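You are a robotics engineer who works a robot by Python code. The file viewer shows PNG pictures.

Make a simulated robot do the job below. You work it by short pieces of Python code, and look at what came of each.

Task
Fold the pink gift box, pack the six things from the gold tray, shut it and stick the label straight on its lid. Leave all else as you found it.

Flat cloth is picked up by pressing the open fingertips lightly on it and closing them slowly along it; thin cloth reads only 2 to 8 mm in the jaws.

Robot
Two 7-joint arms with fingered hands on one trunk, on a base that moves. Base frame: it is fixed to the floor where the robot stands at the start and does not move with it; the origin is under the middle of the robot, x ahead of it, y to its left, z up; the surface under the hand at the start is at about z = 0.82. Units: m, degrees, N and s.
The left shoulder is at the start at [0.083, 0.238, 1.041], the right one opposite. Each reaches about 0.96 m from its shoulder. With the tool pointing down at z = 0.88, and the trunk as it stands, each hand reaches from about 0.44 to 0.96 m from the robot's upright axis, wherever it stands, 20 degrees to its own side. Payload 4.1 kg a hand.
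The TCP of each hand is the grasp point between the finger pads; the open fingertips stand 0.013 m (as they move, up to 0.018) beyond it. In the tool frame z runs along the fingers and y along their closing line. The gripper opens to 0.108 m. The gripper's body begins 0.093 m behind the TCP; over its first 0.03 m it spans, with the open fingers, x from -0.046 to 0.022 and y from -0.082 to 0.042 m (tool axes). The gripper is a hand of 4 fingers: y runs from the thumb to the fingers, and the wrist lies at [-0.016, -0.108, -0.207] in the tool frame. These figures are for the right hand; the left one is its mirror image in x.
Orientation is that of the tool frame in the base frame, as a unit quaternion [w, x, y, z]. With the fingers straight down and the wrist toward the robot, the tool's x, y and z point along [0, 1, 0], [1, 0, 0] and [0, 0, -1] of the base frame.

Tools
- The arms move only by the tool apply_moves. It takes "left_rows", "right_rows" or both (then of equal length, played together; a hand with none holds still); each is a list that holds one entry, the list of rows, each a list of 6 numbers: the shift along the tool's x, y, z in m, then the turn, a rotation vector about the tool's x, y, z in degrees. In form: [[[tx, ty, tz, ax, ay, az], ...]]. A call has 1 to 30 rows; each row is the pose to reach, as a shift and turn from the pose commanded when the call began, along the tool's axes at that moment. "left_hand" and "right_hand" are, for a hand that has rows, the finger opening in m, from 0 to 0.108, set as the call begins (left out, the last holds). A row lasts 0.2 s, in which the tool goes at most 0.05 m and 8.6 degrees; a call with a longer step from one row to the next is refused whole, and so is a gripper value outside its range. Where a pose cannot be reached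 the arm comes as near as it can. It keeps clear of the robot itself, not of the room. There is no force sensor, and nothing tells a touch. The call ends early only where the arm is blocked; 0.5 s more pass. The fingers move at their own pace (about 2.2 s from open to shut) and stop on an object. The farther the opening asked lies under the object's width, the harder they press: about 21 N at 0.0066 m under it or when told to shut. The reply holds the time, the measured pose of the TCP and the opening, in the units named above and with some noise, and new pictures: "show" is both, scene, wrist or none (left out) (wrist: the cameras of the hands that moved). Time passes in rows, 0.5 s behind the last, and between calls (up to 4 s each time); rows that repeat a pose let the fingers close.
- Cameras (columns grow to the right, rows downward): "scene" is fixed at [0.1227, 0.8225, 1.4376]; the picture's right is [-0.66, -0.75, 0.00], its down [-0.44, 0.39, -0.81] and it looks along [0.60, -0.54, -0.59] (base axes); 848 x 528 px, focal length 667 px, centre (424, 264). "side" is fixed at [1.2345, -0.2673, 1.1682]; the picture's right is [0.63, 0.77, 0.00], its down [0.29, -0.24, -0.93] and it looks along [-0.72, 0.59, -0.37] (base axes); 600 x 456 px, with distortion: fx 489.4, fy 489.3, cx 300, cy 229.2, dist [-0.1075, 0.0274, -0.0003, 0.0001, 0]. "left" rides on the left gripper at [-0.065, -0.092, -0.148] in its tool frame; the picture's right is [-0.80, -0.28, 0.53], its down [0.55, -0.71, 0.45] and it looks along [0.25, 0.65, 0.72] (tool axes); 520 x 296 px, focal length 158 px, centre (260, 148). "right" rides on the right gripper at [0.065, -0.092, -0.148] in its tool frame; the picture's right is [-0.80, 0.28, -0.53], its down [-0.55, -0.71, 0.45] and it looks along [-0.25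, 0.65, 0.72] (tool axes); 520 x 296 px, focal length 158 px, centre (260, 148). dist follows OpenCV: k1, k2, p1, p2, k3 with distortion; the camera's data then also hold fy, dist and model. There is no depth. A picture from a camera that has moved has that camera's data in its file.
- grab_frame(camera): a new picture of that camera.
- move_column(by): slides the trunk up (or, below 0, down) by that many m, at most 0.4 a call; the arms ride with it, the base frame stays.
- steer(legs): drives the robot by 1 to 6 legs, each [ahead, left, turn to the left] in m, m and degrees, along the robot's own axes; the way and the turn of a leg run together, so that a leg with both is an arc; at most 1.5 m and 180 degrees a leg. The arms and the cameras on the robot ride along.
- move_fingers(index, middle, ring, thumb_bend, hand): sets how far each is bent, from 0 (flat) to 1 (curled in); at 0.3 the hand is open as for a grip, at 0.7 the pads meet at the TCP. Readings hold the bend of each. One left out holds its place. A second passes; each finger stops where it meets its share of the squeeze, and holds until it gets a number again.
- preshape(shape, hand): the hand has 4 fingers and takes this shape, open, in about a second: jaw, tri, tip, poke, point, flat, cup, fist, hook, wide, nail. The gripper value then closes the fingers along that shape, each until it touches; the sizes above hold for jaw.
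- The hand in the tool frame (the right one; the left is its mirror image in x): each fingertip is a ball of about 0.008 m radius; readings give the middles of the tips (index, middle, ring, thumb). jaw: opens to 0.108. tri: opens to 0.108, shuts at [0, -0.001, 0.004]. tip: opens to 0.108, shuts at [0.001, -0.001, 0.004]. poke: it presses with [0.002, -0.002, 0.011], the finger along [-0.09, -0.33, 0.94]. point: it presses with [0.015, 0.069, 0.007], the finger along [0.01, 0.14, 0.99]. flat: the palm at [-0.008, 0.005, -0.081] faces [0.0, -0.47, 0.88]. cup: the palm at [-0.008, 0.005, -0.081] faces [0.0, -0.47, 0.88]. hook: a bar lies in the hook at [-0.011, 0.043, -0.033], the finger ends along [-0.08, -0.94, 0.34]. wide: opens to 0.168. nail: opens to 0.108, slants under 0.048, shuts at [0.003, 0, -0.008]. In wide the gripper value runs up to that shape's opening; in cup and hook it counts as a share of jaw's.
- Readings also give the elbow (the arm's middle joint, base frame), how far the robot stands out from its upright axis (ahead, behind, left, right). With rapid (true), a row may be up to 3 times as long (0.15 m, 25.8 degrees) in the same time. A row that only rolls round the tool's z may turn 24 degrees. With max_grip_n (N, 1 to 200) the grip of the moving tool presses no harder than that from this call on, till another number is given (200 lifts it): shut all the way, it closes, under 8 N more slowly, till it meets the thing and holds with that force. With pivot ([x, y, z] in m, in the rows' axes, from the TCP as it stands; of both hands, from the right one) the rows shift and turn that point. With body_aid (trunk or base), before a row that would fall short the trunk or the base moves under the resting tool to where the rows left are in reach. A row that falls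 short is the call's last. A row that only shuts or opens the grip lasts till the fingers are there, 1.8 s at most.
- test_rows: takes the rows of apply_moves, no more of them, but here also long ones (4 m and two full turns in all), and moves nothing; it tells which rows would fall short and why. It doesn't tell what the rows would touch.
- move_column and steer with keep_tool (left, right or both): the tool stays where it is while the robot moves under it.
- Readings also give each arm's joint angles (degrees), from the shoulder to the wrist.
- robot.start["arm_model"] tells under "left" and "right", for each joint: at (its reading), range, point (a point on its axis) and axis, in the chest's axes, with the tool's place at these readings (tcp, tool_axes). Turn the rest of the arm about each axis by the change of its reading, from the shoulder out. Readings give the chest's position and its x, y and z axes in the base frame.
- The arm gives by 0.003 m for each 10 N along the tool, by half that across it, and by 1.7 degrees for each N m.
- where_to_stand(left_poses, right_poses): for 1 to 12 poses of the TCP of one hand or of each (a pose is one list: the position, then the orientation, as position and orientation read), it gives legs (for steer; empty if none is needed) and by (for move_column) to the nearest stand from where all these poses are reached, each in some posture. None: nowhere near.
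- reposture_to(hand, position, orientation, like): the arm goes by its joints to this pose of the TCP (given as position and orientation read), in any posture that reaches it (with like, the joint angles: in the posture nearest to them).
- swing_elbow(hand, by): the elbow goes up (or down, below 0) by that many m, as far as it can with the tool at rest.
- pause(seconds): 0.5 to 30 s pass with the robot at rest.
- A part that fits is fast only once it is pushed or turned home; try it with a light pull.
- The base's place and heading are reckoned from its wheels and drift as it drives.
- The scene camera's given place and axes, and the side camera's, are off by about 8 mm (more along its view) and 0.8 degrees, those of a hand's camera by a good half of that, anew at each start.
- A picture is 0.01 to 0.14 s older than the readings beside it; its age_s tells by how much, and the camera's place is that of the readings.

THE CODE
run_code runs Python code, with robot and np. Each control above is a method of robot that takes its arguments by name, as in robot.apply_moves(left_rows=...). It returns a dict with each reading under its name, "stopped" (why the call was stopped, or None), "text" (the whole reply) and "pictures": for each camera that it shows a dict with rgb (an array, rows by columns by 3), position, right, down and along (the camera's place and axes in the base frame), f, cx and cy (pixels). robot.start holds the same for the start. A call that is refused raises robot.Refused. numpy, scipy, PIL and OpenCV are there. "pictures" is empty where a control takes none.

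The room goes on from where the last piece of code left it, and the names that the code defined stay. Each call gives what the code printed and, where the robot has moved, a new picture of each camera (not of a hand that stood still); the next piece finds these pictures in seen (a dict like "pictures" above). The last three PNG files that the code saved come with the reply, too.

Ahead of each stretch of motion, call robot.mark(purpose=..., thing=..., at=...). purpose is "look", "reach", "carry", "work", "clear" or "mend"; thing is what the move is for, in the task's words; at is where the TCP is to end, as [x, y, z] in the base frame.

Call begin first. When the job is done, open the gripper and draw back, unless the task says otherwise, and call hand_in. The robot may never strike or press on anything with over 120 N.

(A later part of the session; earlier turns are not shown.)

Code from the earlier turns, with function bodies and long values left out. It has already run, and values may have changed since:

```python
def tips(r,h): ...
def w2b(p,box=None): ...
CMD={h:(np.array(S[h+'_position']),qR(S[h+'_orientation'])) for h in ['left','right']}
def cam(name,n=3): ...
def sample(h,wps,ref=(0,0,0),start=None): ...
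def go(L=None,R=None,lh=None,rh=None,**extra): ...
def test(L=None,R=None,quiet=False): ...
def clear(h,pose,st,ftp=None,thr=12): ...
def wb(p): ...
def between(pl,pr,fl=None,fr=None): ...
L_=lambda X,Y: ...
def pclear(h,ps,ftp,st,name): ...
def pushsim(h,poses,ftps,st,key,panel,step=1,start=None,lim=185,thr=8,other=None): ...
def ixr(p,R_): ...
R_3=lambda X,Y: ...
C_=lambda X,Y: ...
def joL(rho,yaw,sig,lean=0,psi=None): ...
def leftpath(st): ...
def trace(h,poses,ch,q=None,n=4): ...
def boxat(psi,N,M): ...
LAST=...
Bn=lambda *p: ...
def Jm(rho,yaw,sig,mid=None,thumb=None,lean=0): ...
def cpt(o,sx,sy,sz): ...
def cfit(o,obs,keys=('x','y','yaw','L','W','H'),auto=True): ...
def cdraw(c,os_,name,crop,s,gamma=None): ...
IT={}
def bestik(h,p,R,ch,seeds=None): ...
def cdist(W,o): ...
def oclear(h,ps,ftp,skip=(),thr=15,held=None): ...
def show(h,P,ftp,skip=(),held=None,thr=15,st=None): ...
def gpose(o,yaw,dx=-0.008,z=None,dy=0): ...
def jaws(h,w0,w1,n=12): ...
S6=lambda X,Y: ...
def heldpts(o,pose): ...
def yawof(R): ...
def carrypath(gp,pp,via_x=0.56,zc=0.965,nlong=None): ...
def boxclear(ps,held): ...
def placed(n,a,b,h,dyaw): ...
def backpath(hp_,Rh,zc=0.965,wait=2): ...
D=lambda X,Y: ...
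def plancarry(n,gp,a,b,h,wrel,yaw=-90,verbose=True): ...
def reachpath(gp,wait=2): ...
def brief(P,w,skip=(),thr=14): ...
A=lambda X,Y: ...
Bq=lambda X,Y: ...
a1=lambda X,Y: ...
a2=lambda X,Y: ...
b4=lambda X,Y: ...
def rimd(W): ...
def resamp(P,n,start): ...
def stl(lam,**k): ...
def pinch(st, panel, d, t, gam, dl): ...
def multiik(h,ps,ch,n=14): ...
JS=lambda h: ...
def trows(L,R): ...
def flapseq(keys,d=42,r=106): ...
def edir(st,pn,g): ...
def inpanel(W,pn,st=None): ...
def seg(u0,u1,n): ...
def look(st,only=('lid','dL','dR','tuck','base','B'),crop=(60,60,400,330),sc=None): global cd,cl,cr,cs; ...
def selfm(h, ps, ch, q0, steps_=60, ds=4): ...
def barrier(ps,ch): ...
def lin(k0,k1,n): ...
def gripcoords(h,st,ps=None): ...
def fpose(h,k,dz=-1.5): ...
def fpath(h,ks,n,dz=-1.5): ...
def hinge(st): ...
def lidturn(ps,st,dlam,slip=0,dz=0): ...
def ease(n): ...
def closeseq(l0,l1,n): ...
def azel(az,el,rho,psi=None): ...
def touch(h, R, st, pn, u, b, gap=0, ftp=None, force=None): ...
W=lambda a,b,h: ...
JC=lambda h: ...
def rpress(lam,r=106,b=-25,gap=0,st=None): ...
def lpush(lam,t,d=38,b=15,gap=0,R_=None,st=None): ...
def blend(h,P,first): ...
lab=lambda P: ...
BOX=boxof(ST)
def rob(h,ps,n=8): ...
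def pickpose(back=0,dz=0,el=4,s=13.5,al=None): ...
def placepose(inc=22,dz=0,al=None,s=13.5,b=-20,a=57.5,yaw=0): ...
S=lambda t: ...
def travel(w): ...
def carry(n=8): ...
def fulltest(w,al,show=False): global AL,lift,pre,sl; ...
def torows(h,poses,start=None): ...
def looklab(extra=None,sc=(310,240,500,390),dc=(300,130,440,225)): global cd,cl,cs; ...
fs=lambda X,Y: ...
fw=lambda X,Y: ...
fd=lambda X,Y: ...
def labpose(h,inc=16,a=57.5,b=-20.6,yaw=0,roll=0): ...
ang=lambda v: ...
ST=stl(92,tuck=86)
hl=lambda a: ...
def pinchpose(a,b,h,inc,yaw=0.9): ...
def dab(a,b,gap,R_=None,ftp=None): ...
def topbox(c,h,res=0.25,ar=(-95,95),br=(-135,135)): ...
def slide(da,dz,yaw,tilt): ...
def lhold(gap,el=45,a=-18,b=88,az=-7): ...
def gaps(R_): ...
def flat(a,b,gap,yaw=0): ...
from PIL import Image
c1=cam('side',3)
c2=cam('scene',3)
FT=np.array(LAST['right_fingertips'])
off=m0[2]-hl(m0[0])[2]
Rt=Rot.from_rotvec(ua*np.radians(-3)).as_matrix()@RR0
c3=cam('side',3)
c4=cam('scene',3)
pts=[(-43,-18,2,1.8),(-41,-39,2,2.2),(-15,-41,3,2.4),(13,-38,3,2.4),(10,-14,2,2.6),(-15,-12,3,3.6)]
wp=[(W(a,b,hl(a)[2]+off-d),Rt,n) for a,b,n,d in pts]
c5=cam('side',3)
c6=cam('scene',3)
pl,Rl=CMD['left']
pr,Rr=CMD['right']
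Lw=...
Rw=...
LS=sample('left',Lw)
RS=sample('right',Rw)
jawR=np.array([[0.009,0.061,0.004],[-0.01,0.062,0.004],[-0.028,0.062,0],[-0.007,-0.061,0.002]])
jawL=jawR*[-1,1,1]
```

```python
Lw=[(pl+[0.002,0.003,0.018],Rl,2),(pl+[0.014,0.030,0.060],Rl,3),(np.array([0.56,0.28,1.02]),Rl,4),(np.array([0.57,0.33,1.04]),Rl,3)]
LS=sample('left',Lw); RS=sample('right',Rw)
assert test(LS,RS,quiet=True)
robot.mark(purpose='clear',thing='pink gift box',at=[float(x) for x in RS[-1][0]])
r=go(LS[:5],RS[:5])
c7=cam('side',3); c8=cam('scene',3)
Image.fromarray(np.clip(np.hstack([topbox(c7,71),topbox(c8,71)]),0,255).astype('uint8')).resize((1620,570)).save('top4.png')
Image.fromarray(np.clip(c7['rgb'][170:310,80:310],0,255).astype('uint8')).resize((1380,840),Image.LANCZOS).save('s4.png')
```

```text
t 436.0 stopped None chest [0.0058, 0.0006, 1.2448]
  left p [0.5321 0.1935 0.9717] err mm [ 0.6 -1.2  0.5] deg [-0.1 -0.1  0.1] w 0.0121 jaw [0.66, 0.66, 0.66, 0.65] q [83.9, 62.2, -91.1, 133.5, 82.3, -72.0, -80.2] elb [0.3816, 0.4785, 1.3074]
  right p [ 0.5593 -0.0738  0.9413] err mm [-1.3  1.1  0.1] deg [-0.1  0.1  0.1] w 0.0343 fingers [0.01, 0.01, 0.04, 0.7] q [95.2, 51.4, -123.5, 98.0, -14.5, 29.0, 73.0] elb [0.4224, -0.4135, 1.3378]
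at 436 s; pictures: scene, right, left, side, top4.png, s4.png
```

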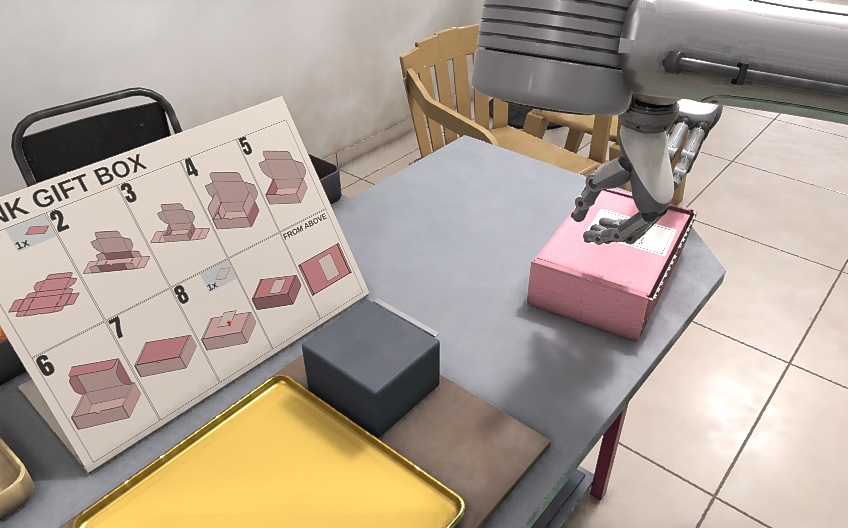

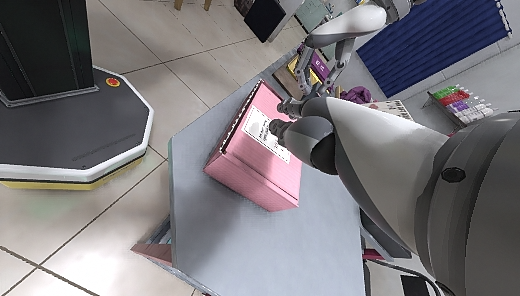

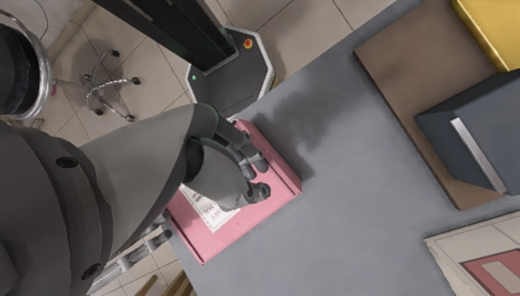

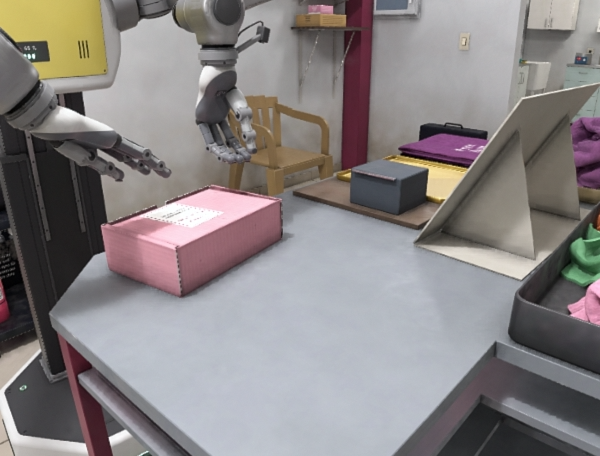

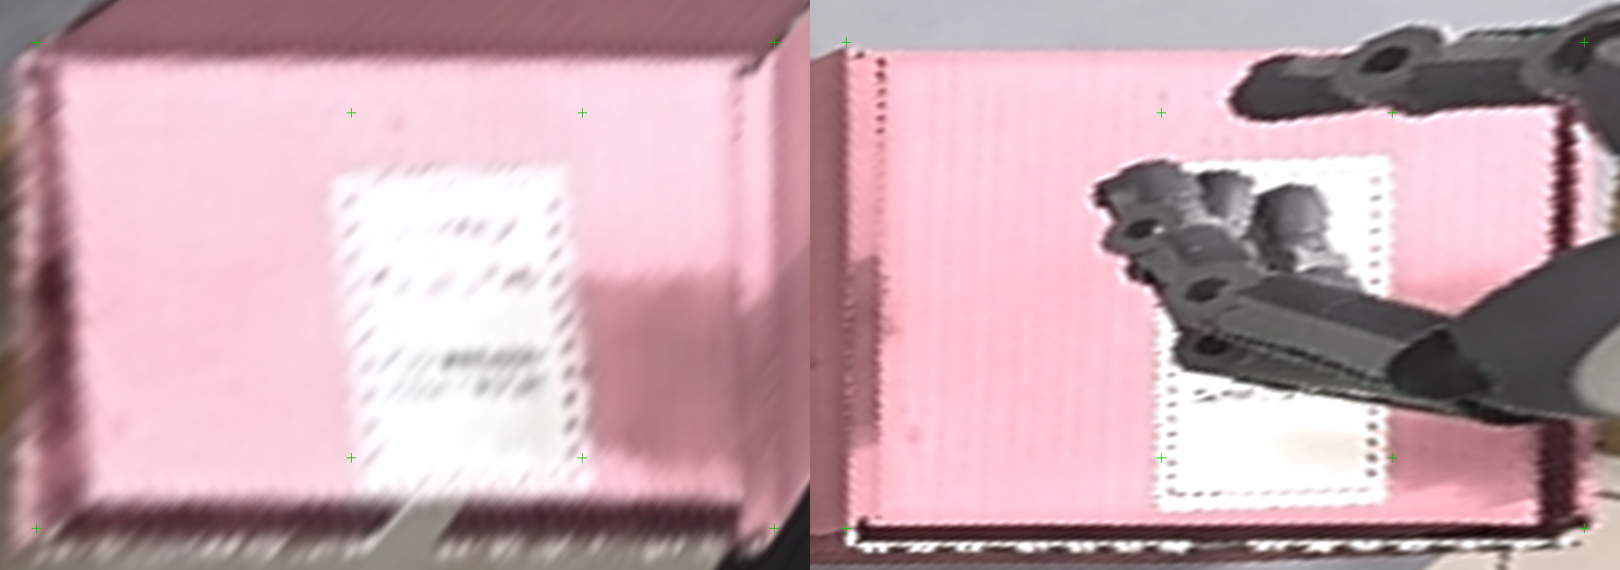

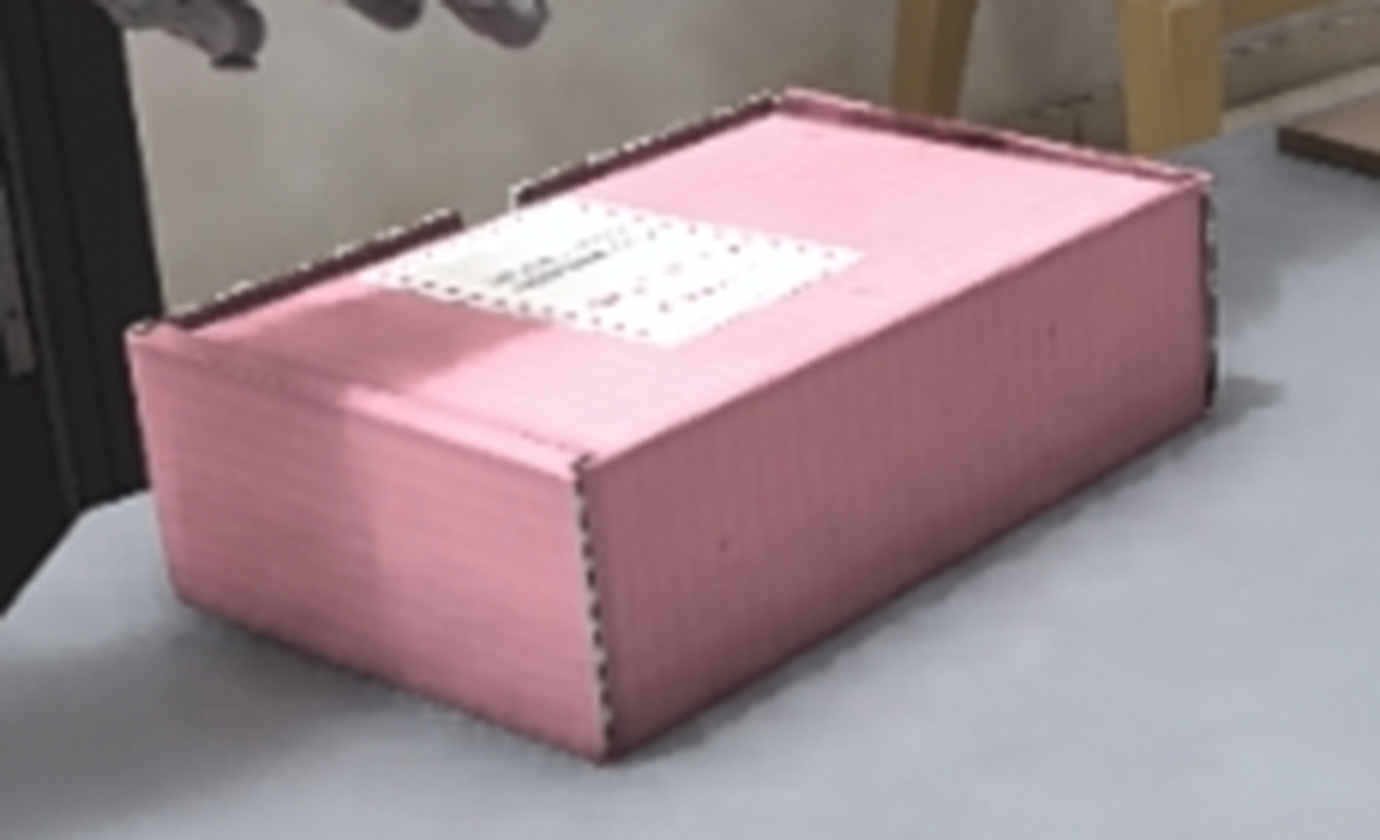

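```python
robot.mark(purpose='clear',thing='pink gift box',at=[float(x) for x in RS[-1][0]])
r=go(LS[5:],RS[5:],lh=0.108,rh=0.108)
c9=cam('side',4); c10=cam('scene',4)
Image.fromarray(np.clip(np.hstack([topbox(c9,69.5),topbox(c10,69.5)]),0,255).astype('uint8')).resize((1620,570)).save('top5.png')
Image.fromarray(np.clip(c10['rgb'][160:360,490:740],0,255).astype('uint8')).resize((1250,1000),Image.LANCZOS).save('s5.png')
st=robot.start['pictures']
print(st.keys())
Image.fromarray(np.vstack([np.hstack([st['scene']['rgb'],np.pad(st['side']['rgb'],((0,72),(0,0),(0,0)))]),np.hstack([np.clip(c10['rgb'],0,255),np.pad(np.clip(c9['rgb'],0,255),((0,72),(0,0),(0,0)))])]).astype('uint8')).save('cmp.png')
```

```text
t 437.9 stopped None chest [0.0047, 0.001, 1.2482]
  left p [0.5693 0.3294 1.0417] err mm [-0.7 -0.6  1.7] deg [ 0.  -0.1 -0.1] w 0.1045 jaw [0.31, 0.3, 0.3, 0.31] q [87.0, 80.0, -87.9, 126.8, 95.1, -74.4, -105.9] elb [0.2964, 0.5524, 1.3537]
  right p [ 0.5309 -0.2009  1.021 ] err mm [ 0.9 -0.9  1. ] deg [ 0.  -0.1  0.1] w 0.1036 flat [0.0, 0.0, 0.0, 0.7] q [101.2, 71.7, -125.7, 104.6, -21.1, 42.0, 72.0] elb [0.3343, -0.506, 1.3872]
dict_keys(['scene', 'right', 'left', 'side'])
at 438 s; pictures: scene, right, left, side, top5.png, s5.png, cmp.png
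```

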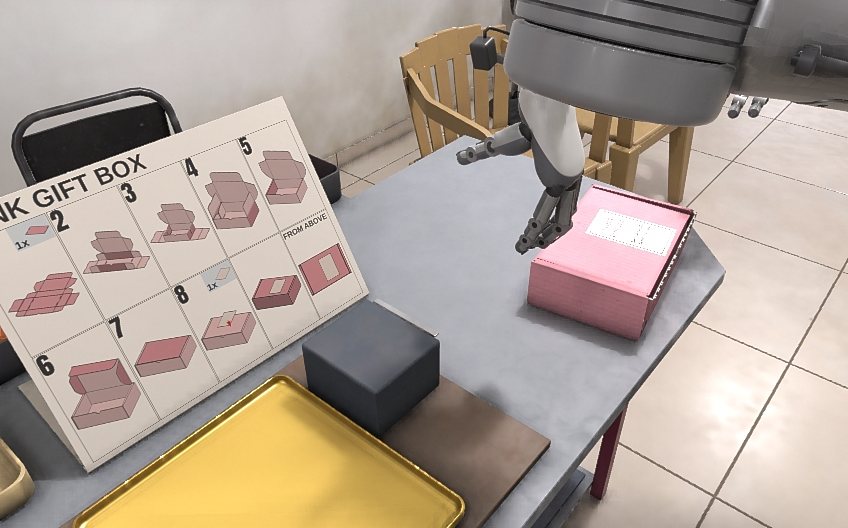

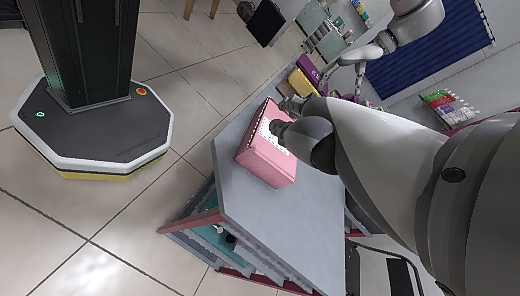

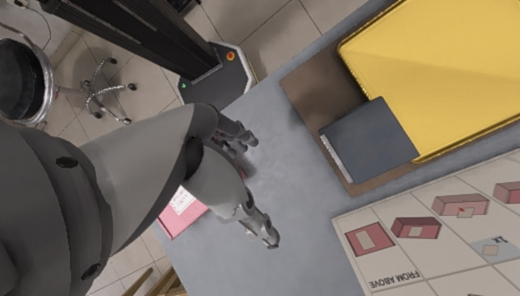

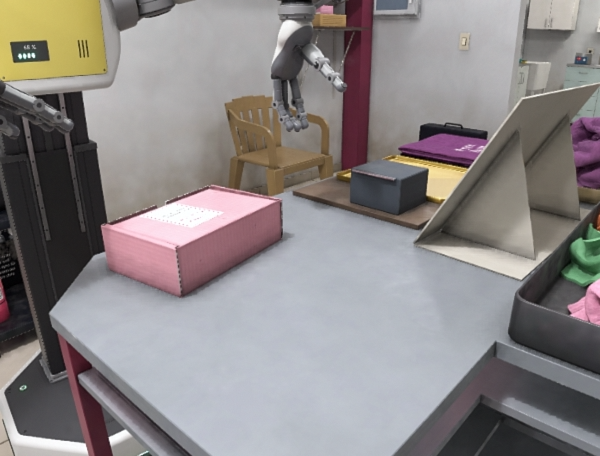

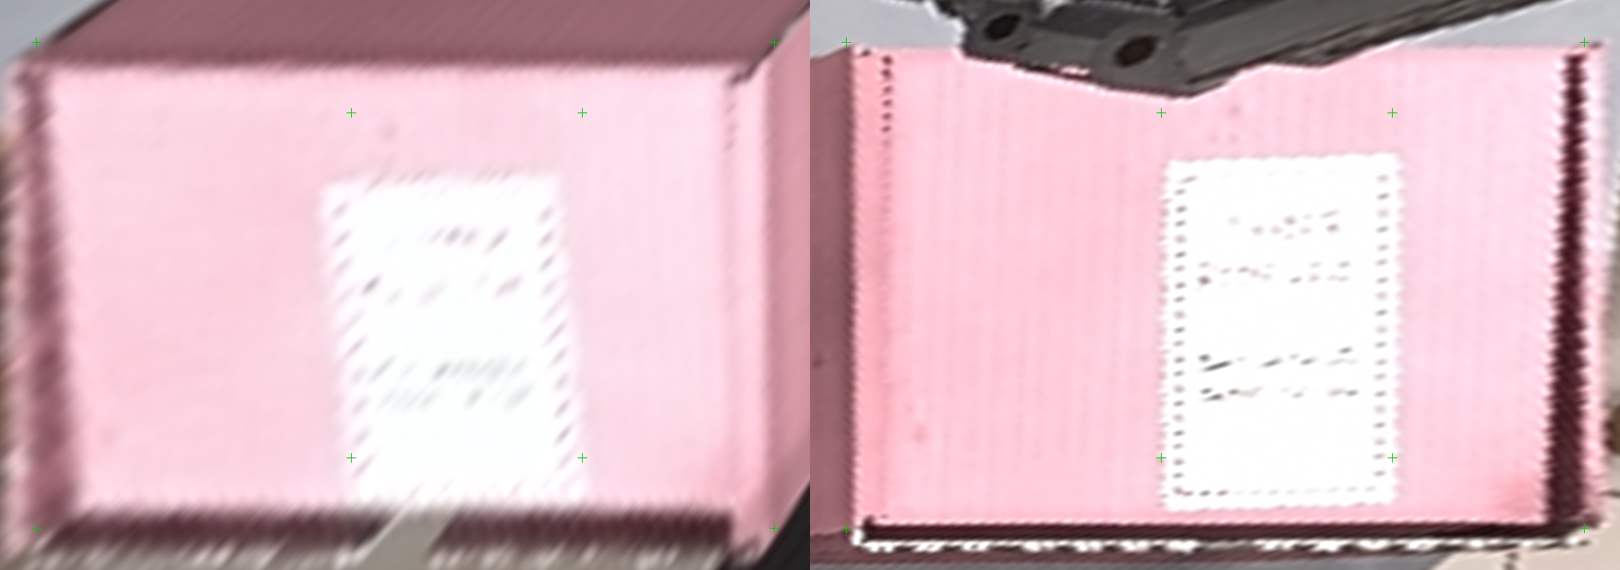

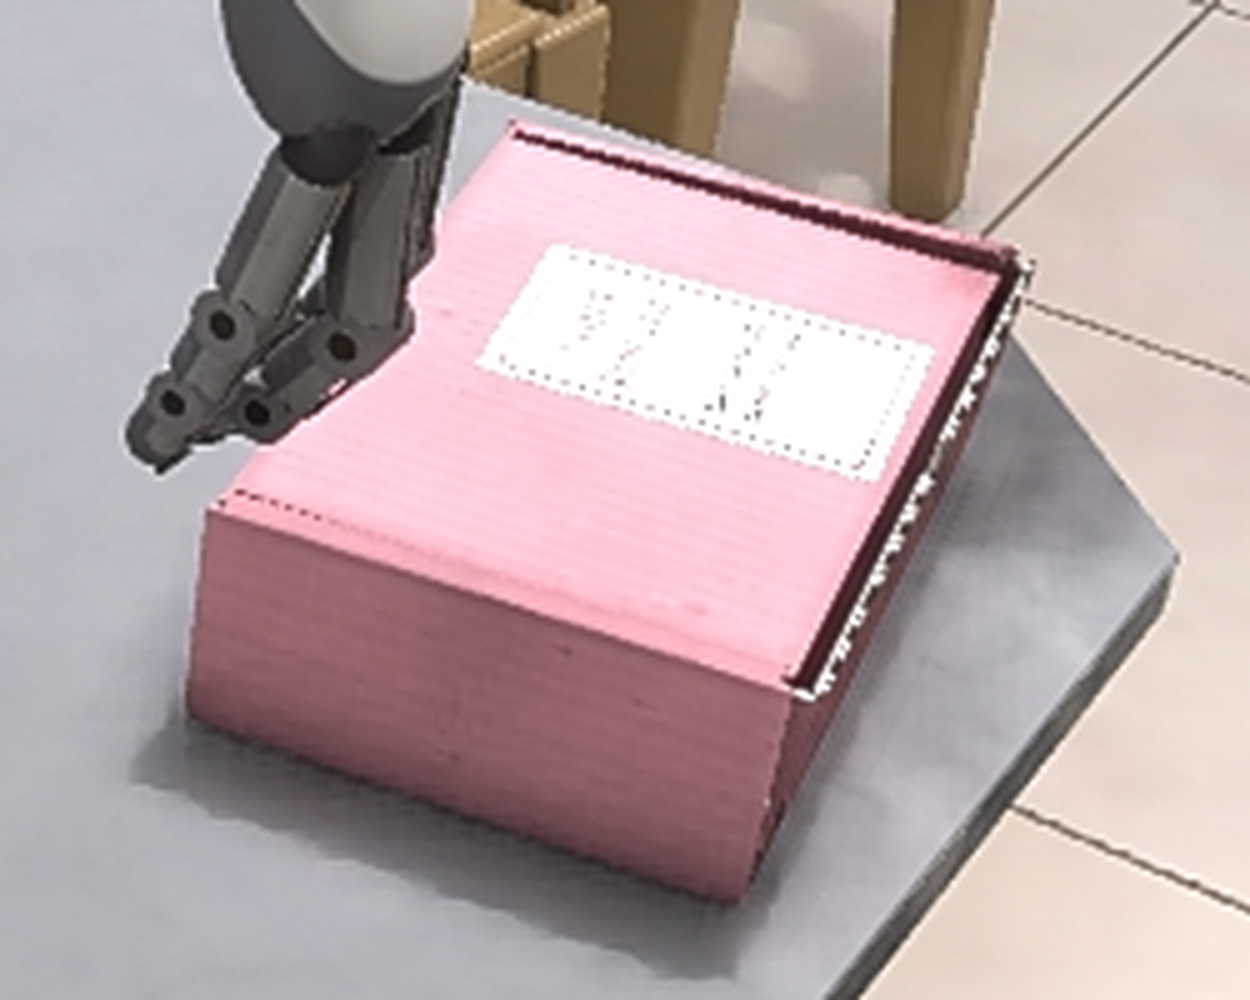

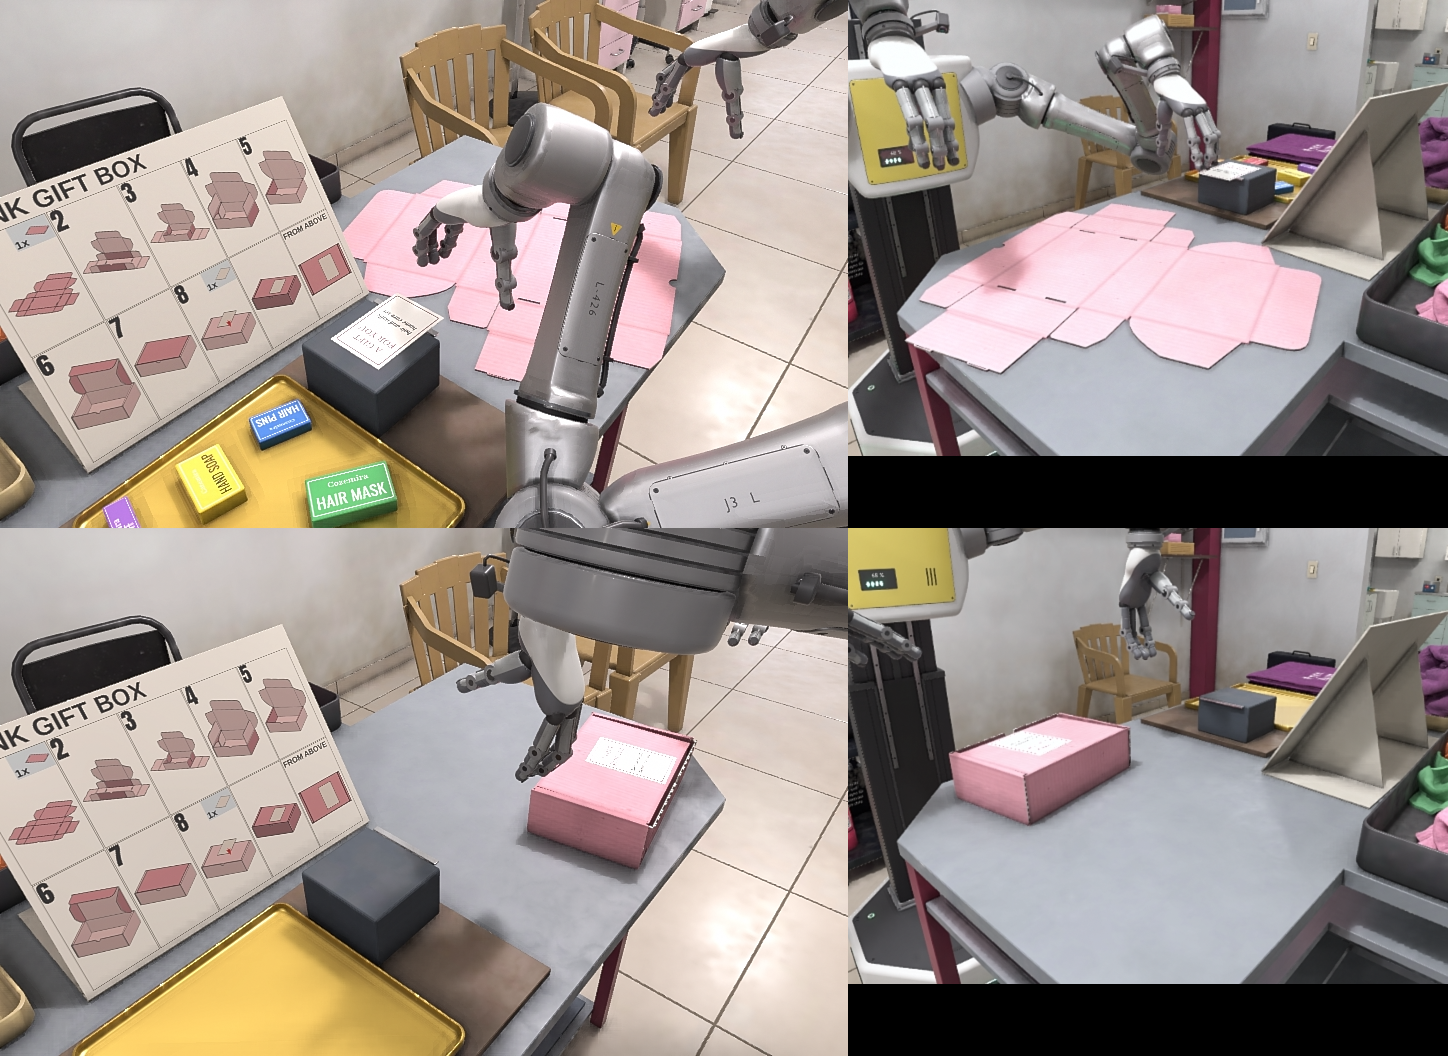

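Request:
hand_in()

```text
Handed in.
```

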